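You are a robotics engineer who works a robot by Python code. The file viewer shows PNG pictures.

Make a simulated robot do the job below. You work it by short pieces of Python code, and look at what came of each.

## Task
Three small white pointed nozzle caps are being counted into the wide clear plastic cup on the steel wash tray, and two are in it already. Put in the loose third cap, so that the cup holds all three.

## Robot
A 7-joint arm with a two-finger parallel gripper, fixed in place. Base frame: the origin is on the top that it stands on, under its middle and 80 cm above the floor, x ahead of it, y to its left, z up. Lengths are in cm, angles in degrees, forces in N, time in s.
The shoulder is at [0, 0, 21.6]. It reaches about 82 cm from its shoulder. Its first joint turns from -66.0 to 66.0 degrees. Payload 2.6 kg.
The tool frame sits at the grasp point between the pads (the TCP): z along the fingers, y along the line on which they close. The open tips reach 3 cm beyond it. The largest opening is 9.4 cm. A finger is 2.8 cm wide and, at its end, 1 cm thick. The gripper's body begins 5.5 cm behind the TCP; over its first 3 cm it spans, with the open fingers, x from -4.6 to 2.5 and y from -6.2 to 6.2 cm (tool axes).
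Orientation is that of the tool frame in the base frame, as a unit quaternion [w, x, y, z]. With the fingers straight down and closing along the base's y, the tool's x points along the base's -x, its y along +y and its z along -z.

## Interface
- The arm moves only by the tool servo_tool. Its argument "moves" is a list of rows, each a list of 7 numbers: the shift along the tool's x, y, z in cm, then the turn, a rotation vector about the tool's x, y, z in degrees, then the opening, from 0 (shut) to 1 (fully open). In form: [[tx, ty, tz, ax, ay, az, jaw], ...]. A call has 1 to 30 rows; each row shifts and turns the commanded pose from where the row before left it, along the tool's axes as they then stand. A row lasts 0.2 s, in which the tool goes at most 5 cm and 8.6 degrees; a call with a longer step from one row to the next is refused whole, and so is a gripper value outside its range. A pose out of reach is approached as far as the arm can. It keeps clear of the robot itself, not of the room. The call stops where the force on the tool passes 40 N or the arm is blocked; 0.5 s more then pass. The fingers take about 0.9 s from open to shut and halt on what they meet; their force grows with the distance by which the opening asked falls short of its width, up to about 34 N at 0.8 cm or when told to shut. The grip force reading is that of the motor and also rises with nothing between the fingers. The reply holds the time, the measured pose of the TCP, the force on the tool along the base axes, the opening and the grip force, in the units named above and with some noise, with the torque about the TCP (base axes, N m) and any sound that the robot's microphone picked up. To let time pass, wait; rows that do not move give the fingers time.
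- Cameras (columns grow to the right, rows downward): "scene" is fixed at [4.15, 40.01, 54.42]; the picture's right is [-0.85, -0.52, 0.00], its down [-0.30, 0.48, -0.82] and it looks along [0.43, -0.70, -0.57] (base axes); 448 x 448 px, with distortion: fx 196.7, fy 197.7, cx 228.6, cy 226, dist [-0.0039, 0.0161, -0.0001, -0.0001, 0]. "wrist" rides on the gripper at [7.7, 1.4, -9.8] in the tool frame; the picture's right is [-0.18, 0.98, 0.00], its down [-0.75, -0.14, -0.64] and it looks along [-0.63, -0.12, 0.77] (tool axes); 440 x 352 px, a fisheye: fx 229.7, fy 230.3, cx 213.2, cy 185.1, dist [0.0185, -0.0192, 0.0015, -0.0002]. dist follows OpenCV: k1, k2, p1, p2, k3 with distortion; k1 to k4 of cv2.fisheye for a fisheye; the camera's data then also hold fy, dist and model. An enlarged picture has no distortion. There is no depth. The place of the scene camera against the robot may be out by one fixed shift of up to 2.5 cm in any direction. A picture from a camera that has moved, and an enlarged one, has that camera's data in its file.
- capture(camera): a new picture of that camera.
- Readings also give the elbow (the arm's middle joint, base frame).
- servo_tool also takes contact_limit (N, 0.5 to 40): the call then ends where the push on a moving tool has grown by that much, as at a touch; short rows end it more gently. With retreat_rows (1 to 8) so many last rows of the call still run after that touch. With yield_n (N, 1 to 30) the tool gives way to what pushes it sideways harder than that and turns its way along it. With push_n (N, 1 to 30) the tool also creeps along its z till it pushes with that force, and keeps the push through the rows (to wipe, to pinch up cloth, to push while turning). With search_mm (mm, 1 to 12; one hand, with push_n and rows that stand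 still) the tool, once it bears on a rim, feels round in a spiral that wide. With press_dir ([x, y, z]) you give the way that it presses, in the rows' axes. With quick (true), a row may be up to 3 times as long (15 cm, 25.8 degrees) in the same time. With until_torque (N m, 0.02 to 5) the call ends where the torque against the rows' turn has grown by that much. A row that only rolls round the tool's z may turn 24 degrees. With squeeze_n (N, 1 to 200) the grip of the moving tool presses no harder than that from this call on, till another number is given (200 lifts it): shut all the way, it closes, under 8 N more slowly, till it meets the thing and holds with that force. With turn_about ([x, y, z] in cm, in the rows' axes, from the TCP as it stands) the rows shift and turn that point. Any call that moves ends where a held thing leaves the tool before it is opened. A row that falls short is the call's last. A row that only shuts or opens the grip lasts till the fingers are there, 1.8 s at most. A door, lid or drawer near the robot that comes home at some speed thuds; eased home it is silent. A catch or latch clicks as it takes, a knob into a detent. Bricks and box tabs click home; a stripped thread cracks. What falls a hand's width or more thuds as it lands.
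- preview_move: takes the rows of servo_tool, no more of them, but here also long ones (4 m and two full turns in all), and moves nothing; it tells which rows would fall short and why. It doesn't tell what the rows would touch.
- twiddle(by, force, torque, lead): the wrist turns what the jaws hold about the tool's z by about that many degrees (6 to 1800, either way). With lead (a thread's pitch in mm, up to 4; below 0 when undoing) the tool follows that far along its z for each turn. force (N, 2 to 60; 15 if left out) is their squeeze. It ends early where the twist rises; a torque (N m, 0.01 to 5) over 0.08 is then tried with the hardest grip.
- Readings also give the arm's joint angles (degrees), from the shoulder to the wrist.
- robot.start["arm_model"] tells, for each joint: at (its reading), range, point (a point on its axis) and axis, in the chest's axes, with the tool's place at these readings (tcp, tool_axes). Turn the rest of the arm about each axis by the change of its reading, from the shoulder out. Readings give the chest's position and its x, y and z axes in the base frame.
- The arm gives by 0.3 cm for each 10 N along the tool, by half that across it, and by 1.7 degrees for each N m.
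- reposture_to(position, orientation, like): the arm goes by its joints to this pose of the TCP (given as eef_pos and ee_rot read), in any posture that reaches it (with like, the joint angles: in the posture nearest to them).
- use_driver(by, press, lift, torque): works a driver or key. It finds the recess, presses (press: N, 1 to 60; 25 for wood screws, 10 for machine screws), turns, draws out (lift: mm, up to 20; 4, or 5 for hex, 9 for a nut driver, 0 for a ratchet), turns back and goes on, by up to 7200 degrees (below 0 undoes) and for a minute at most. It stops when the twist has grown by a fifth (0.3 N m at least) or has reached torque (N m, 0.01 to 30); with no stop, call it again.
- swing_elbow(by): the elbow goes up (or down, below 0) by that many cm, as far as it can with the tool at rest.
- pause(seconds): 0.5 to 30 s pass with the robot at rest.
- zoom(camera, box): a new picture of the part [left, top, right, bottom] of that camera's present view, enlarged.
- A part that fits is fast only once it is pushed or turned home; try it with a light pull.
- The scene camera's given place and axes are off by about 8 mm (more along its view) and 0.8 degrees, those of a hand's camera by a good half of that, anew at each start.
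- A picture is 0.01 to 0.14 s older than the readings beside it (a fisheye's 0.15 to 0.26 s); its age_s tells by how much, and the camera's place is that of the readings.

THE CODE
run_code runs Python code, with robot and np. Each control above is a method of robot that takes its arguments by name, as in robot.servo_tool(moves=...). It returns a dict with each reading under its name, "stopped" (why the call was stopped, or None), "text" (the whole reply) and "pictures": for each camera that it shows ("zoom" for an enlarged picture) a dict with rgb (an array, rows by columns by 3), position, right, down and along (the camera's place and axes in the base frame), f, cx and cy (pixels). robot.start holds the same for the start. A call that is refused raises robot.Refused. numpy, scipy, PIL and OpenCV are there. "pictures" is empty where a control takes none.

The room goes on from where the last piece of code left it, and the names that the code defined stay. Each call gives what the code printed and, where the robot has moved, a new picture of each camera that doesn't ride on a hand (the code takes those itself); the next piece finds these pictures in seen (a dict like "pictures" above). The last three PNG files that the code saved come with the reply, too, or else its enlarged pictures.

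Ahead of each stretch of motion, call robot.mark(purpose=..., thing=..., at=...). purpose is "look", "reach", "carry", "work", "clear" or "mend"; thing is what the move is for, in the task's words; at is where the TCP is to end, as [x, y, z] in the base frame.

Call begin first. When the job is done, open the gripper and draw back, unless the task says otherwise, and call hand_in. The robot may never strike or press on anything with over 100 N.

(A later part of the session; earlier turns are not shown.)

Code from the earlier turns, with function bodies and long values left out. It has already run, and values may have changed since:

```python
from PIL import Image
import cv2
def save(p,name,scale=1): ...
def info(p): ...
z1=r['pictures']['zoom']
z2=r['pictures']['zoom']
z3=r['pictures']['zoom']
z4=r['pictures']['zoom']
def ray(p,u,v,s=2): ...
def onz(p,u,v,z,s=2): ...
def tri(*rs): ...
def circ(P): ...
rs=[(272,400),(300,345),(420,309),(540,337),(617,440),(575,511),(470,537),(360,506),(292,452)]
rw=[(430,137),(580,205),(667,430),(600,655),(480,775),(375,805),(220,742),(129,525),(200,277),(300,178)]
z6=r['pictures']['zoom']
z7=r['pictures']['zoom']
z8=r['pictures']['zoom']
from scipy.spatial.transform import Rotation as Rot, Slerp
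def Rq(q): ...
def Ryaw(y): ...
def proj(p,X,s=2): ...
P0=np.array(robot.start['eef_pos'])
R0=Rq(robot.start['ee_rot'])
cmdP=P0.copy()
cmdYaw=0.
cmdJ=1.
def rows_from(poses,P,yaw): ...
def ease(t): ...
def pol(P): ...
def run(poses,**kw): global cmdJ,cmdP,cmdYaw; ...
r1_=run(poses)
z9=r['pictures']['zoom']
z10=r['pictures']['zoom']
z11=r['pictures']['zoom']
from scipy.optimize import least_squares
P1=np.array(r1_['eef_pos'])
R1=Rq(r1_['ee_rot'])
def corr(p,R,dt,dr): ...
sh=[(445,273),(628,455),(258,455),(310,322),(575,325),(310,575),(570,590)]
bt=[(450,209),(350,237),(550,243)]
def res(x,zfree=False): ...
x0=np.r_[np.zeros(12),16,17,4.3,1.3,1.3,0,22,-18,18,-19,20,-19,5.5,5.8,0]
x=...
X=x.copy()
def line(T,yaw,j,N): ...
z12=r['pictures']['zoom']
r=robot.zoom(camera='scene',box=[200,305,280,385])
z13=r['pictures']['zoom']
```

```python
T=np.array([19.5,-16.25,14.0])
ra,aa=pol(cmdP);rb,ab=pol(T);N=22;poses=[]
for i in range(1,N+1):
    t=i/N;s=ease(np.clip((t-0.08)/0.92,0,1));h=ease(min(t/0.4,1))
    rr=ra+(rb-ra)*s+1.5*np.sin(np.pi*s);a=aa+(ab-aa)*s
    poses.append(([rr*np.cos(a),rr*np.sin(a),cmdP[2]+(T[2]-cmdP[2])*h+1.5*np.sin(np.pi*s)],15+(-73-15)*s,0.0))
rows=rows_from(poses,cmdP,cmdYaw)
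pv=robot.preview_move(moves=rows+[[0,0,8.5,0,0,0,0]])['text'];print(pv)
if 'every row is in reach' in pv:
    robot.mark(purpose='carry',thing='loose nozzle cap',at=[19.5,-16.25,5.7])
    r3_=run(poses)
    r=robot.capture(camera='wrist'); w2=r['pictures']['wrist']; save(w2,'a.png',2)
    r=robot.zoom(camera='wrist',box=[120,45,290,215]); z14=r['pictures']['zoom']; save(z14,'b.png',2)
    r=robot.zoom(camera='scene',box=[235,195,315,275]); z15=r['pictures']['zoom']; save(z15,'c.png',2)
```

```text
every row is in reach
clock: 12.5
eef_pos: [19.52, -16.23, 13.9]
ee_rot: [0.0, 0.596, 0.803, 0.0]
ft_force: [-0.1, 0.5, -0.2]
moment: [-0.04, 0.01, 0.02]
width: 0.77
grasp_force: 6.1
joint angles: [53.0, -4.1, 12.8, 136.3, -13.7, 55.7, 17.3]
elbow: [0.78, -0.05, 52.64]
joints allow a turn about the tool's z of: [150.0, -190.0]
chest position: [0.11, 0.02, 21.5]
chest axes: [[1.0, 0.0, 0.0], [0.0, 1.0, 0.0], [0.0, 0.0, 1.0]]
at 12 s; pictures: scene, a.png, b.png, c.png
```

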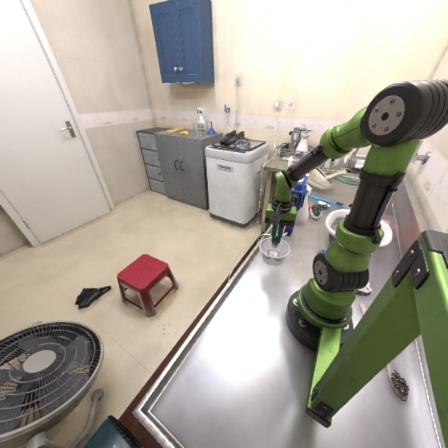

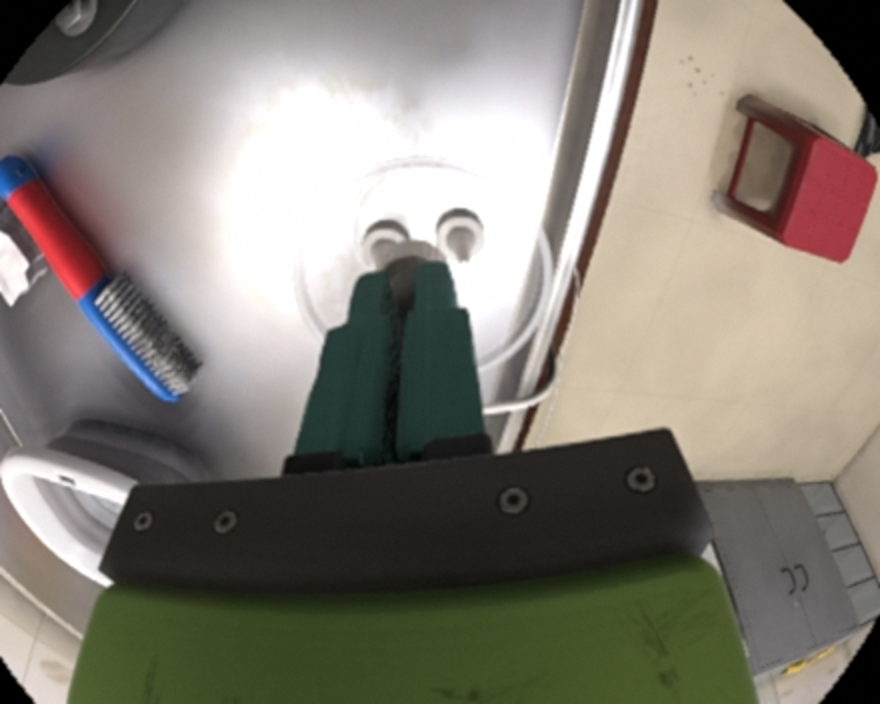

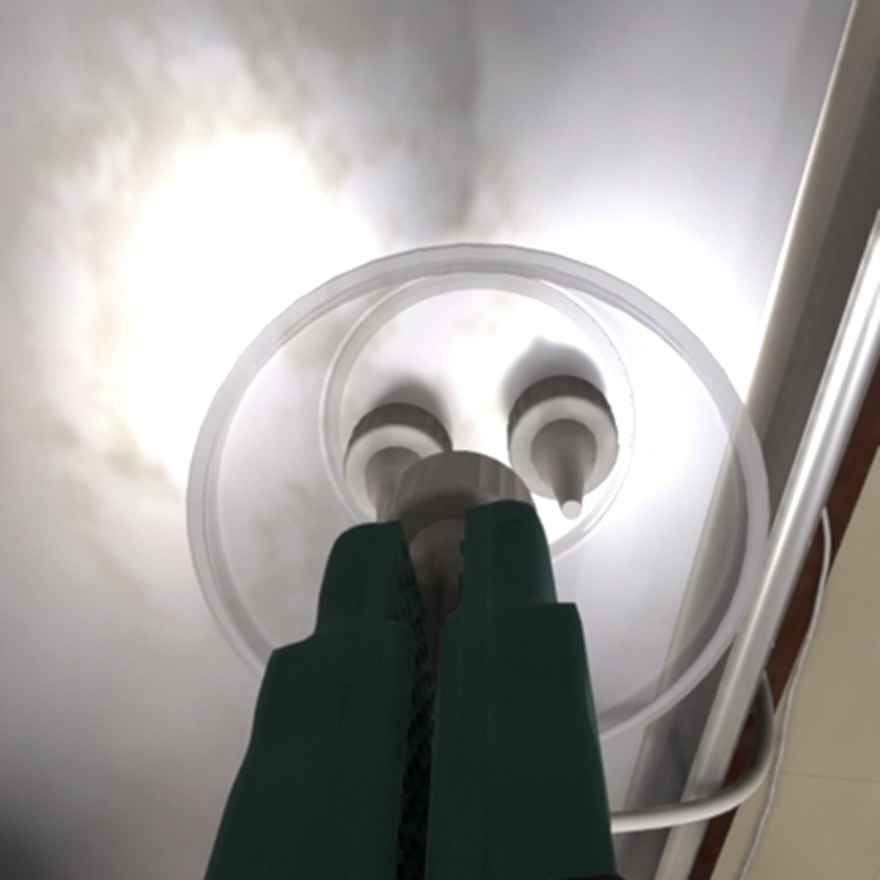

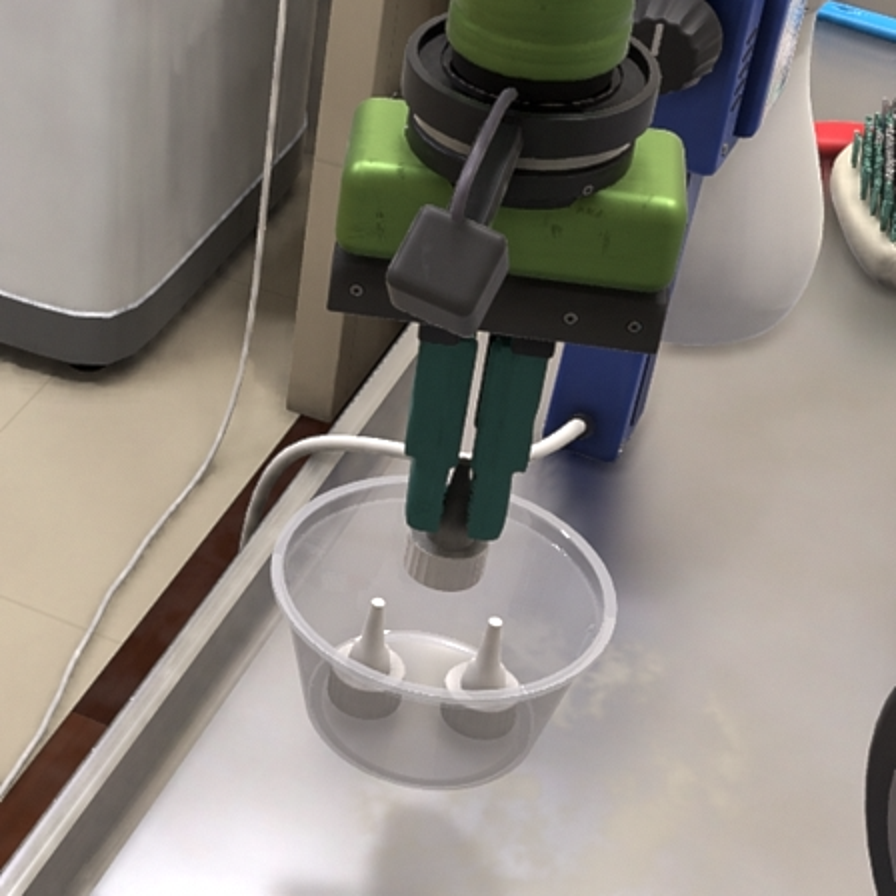

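```python
P3=np.array(r3_['eef_pos']);R3=Rq(r3_['ee_rot'])
c14=corr(z14,R3,X[:3],X[3:6]);c3=corr(z3,R0,X[:3],X[3:6])
print('A tip',tri(ray(c14,571,509),ray(c3,411,601)),onz(c14,571,509,4.55).round(2))
print('A sh',onz(c14,563,447,1.5).round(2),'B sh',onz(c14,397,474,1.5).round(2))
print('rim',circ([onz(c14,*q,6.0) for q in [(480,243),(187,520),(769,520),(260,335),(680,322),(690,695),(230,650),(602,741)]]))
print('floor in',circ([onz(c14,*q,0.2) for q in [(480,289),(339,425),(380,328),(575,325),(350,480)]]))
print('floor out',circ([onz(c14,*q,0.4) for q in [(319,430),(636,425),(360,320),(590,315),(590,535),(345,510)]]))
# held cap: bottom edge
hb=[(460,450),(420,461),(395,484),(500,463),(525,487)]
pts=np.array([onz(c14,*q,P3[2]-5.44)[:2] for q in hb])
s=least_squares(lambda c:np.linalg.norm(pts-c,axis=1)-1.28,P3[:2]);print('held',s.x.round(2),P3)
im=cv2.resize(z14['rgb'],None,fx=2,fy=2,interpolation=cv2.INTER_CUBIC)
for a in np.linspace(0,2*np.pi,60):
    u=proj(c14,[19.5+1.28*np.cos(a),-16.25+1.28*np.sin(a),0.2]);cv2.circle(im,tuple(int(k) for k in u),1,(255,0,0),-1)
Image.fromarray(im).save('a.png')
```

```text
A tip (array([ 21.97, -17.73,   4.81]), [0.03, 0.03]) [ 21.98 -17.86   4.55]
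A sh [ 21.99 -17.81   1.5 ] B sh [ 18.14 -18.92   1.5 ]
rim (array([ 20.06, -18.41]), np.float64(5.82), np.float64(0.072))
floor in (array([ 20.08, -18.36]), np.float64(3.49), np.float64(0.008))
floor out (array([ 20.02, -18.34]), np.float64(3.9), np.float64(0.015))
held [ 19.55 -16.4 ] [ 19.52 -16.23  13.9 ]
at 12 s; pictures: a.png
```

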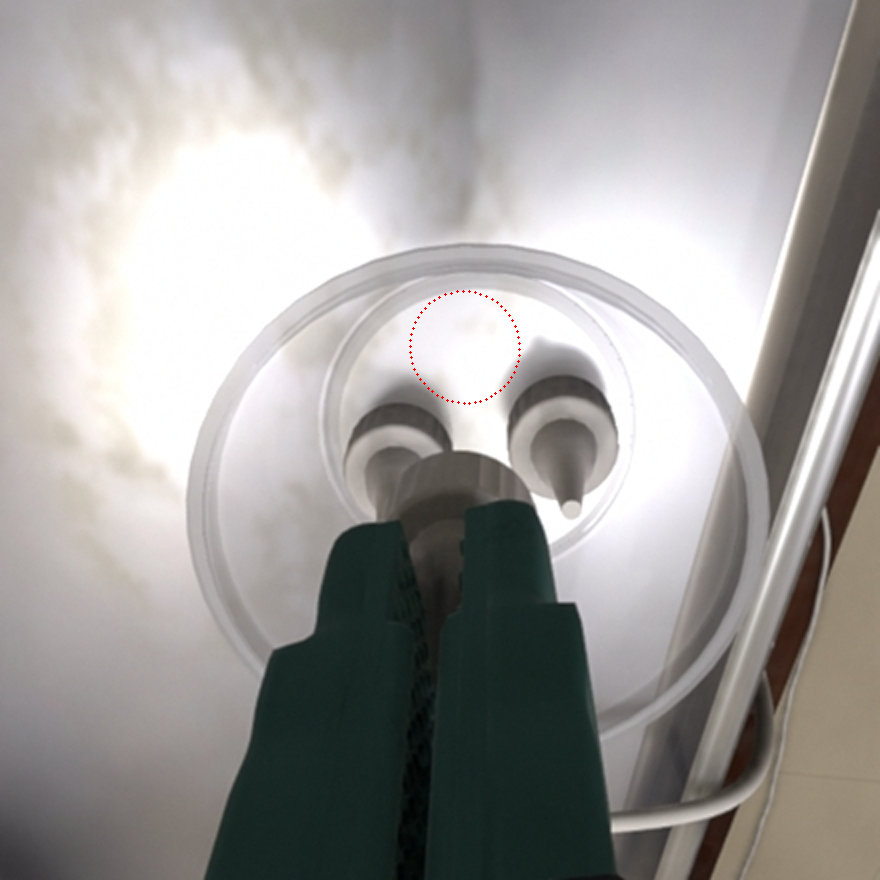

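```python
robot.mark(purpose='carry',thing='loose nozzle cap',at=[19.47,-16.25,5.7])
r=run(line([19.47,-16.25,6.4],-73,0.0,8))
if not r['stopped']:
    r4_=run([([19.47,-16.25,z],-73,0.0) for z in np.linspace(6.28,5.6,7)],contact_limit=2.0)
r=robot.zoom(camera='wrist',box=[120,65,290,235]); z16=r['pictures']['zoom']; save(z16,'a.png',2)
r=robot.zoom(camera='scene',box=[235,200,315,280]); z17=r['pictures']['zoom']; save(z17,'b.png',2)
```

```text
clock: 14.5
eef_pos: [19.45, -16.29, 6.42]
ee_rot: [-0.001, 0.596, 0.803, 0.0]
ft_force: [0.2, 0.7, 0.6]
moment: [0.0, 0.01, 0.0]
width: 0.77
grasp_force: 5.7
joint angles: [51.3, 9.0, 12.0, 141.3, -12.8, 34.8, 28.1]
elbow: [5.19, -5.18, 51.71]
joints allow a turn about the tool's z of: [150.0, -200.0]
chest position: [0.11, 0.02, 21.5]
chest axes: [[1.0, 0.0, 0.0], [0.0, 1.0, 0.0], [0.0, 0.0, 1.0]]
clock: 16.4
eef_pos: [19.48, -16.33, 5.87]
ee_rot: [0.0, 0.596, 0.803, -0.001]
ft_force: [0.1, 0.2, 0.7]
moment: [0.05, -0.01, 0.0]
width: 0.77
grasp_force: 7.1
joint angles: [51.0, 10.0, 11.7, 141.4, -12.9, 33.4, 29.0]
elbow: [5.55, -5.83, 51.89]
joints allow a turn about the tool's z of: [280.0, -200.0]
chest position: [0.11, 0.02, 21.5]
chest axes: [[1.0, 0.0, 0.0], [0.0, 1.0, 0.0], [0.0, 0.0, 1.0]]
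stopped in row 7: the force on the tool changed by as much as was asked; the commanded pose now lies on the row's line, as far along as the tool got
at 16 s; pictures: scene, a.png, b.png
```

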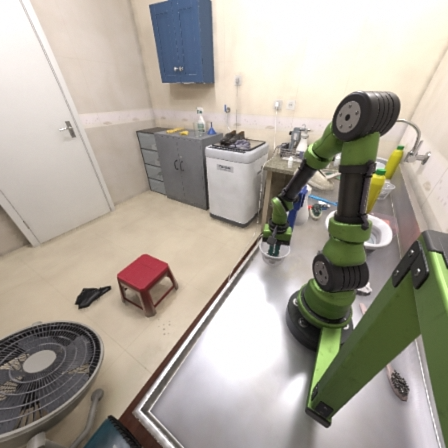

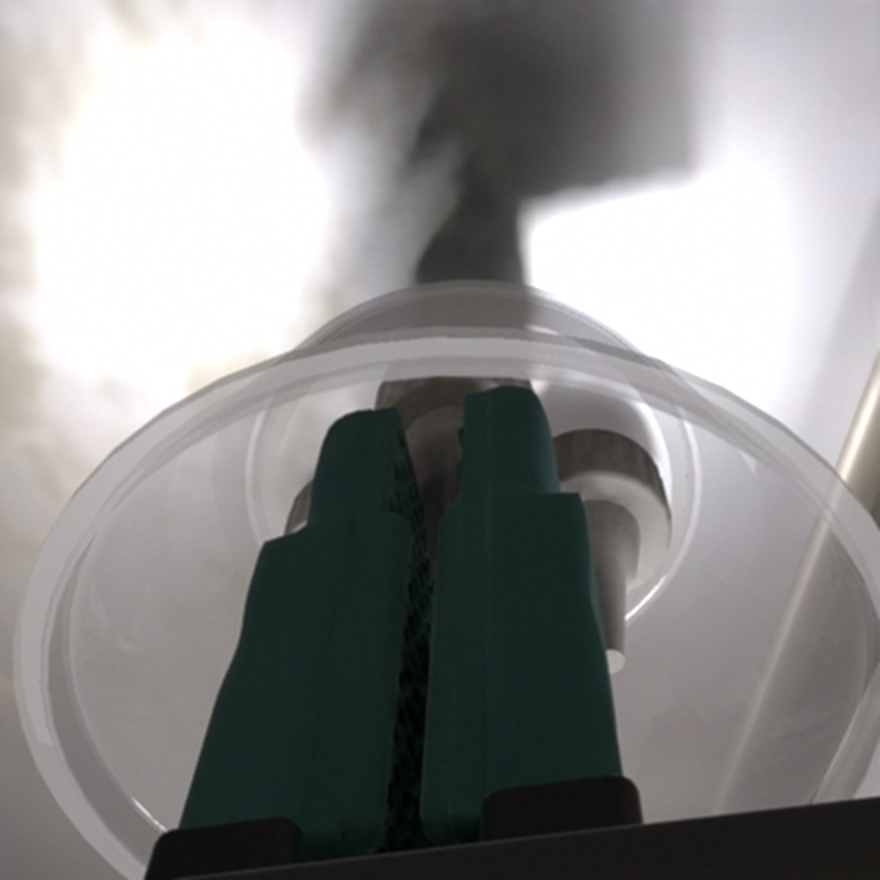

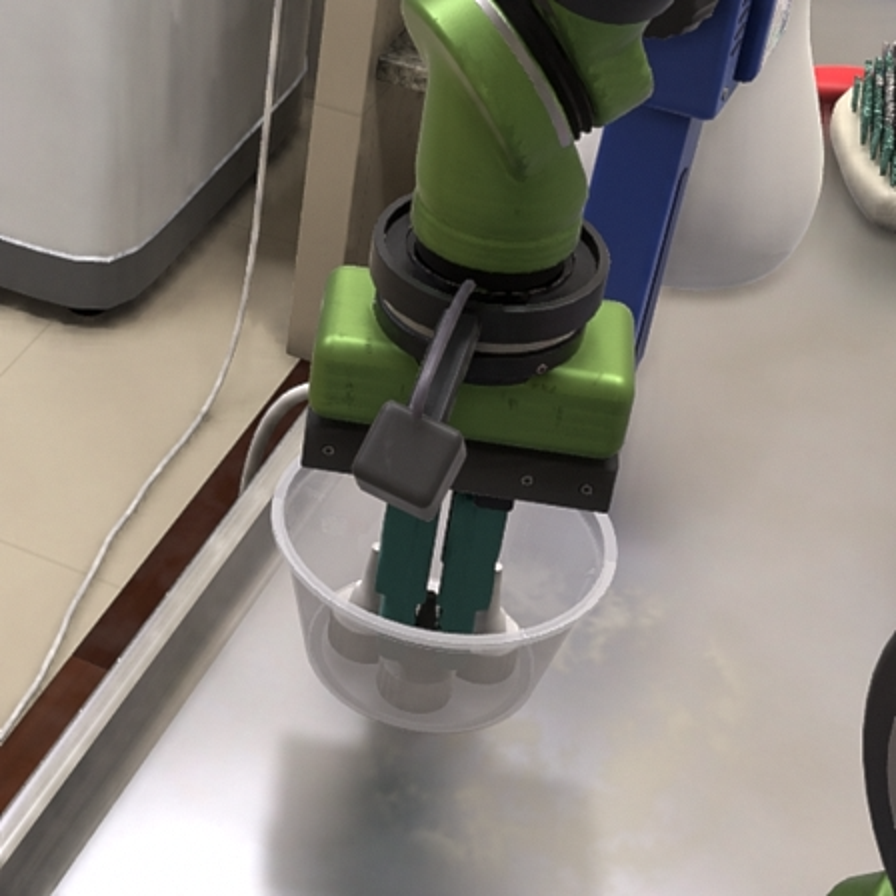

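```python
robot.mark(purpose='clear',thing='loose nozzle cap',at=[19.48,-16.33,21.0])
r=run([(cmdP,-73,0.17)]*2)
if r['width']>1.3:
    r5_=run(line([19.48,-16.33,21.0],-73,0.17,9)[:5]+[(p,y,j) for (p,y,_),j in zip(line([19.48,-16.33,21.0],-73,0.17,9)[5:],(0.38,0.6,0.8,1.0))])
r=robot.zoom(camera='wrist',box=[150,30,270,150]); z18=r['pictures']['zoom']; save(z18,'a.png',2)
r=robot.zoom(camera='scene',box=[235,210,315,290]); z19=r['pictures']['zoom']; save(z19,'b.png',2)
```

```text
clock: 17.2
eef_pos: [19.48, -16.33, 5.87]
ee_rot: [0.0, 0.596, 0.803, -0.001]
ft_force: [-1.0, -0.1, 0.0]
mean force: [0.28, -0.31, 0.24]
moment: [-0.01, 0.02, 0.02]
width: 1.55
grasp_force: 0.0
joint angles: [51.0, 10.0, 11.8, 141.4, -12.9, 33.4, 29.0]
elbow: [5.55, -5.83, 51.89]
joints allow a turn about the tool's z of: [280.0, -200.0]
chest position: [0.11, 0.02, 21.5]
chest axes: [[1.0, 0.0, 0.0], [0.0, 1.0, 0.0], [0.0, 0.0, 1.0]]
clock: 19.3
eef_pos: [19.37, -16.24, 20.99]
ee_rot: [0.002, 0.595, 0.803, 0.001]
ft_force: [0.1, 0.6, 0.6]
moment: [0.01, 0.0, 0.02]
width: 9.4
grasp_force: 0.0
joint angles: [51.1, -11.9, 9.7, 128.6, -18.4, 74.2, 9.8]
elbow: [-2.14, 3.28, 52.15]
joints allow a turn about the tool's z of: [160.0, -190.0]
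chest position: [0.11, 0.02, 21.5]
chest axes: [[1.0, 0.0, 0.0], [0.0, 1.0, 0.0], [0.0, 0.0, 1.0]]
at 19 s; pictures: scene, a.png, b.png
```

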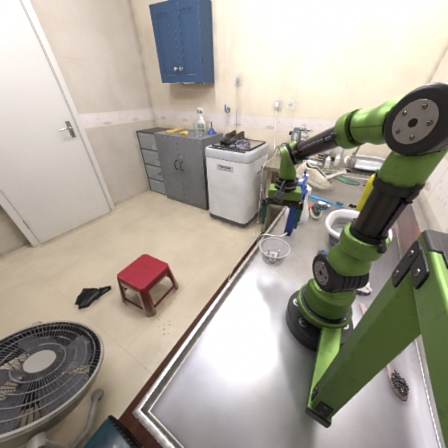

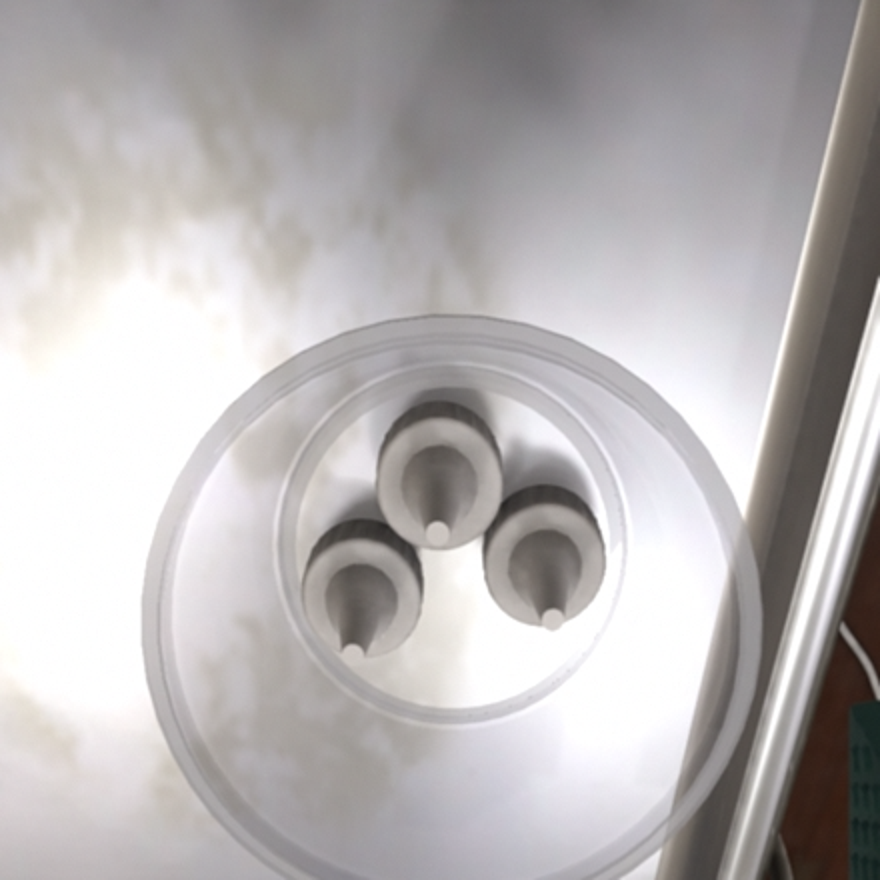

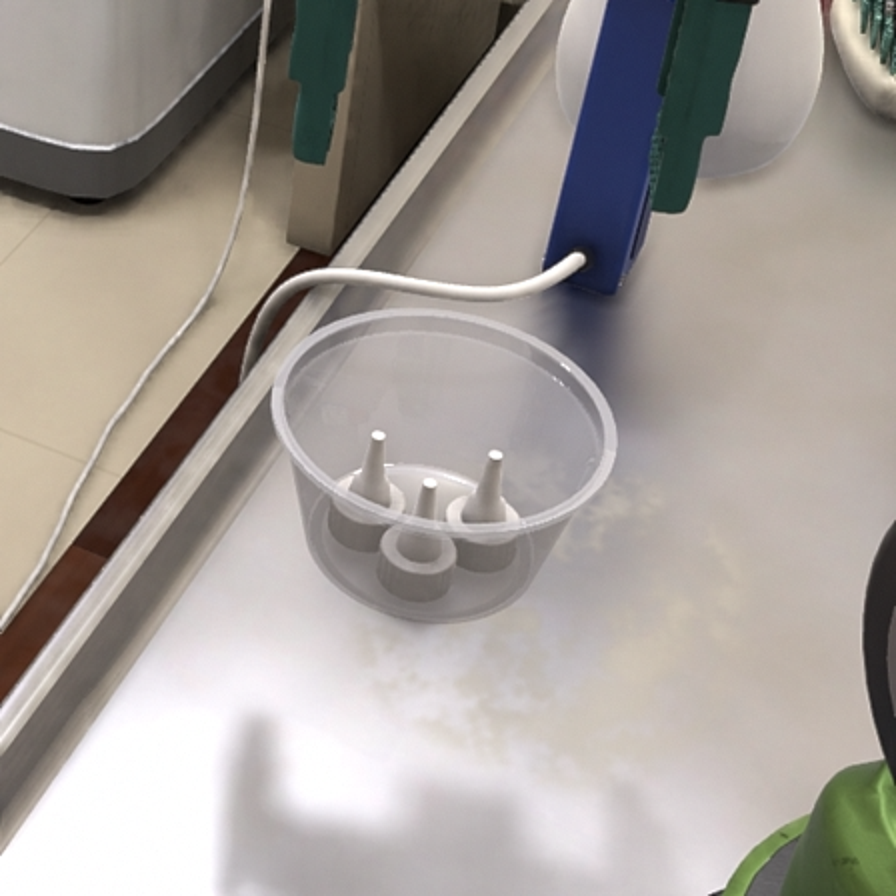

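Request:
hand_in()

```text
Handed in.
```

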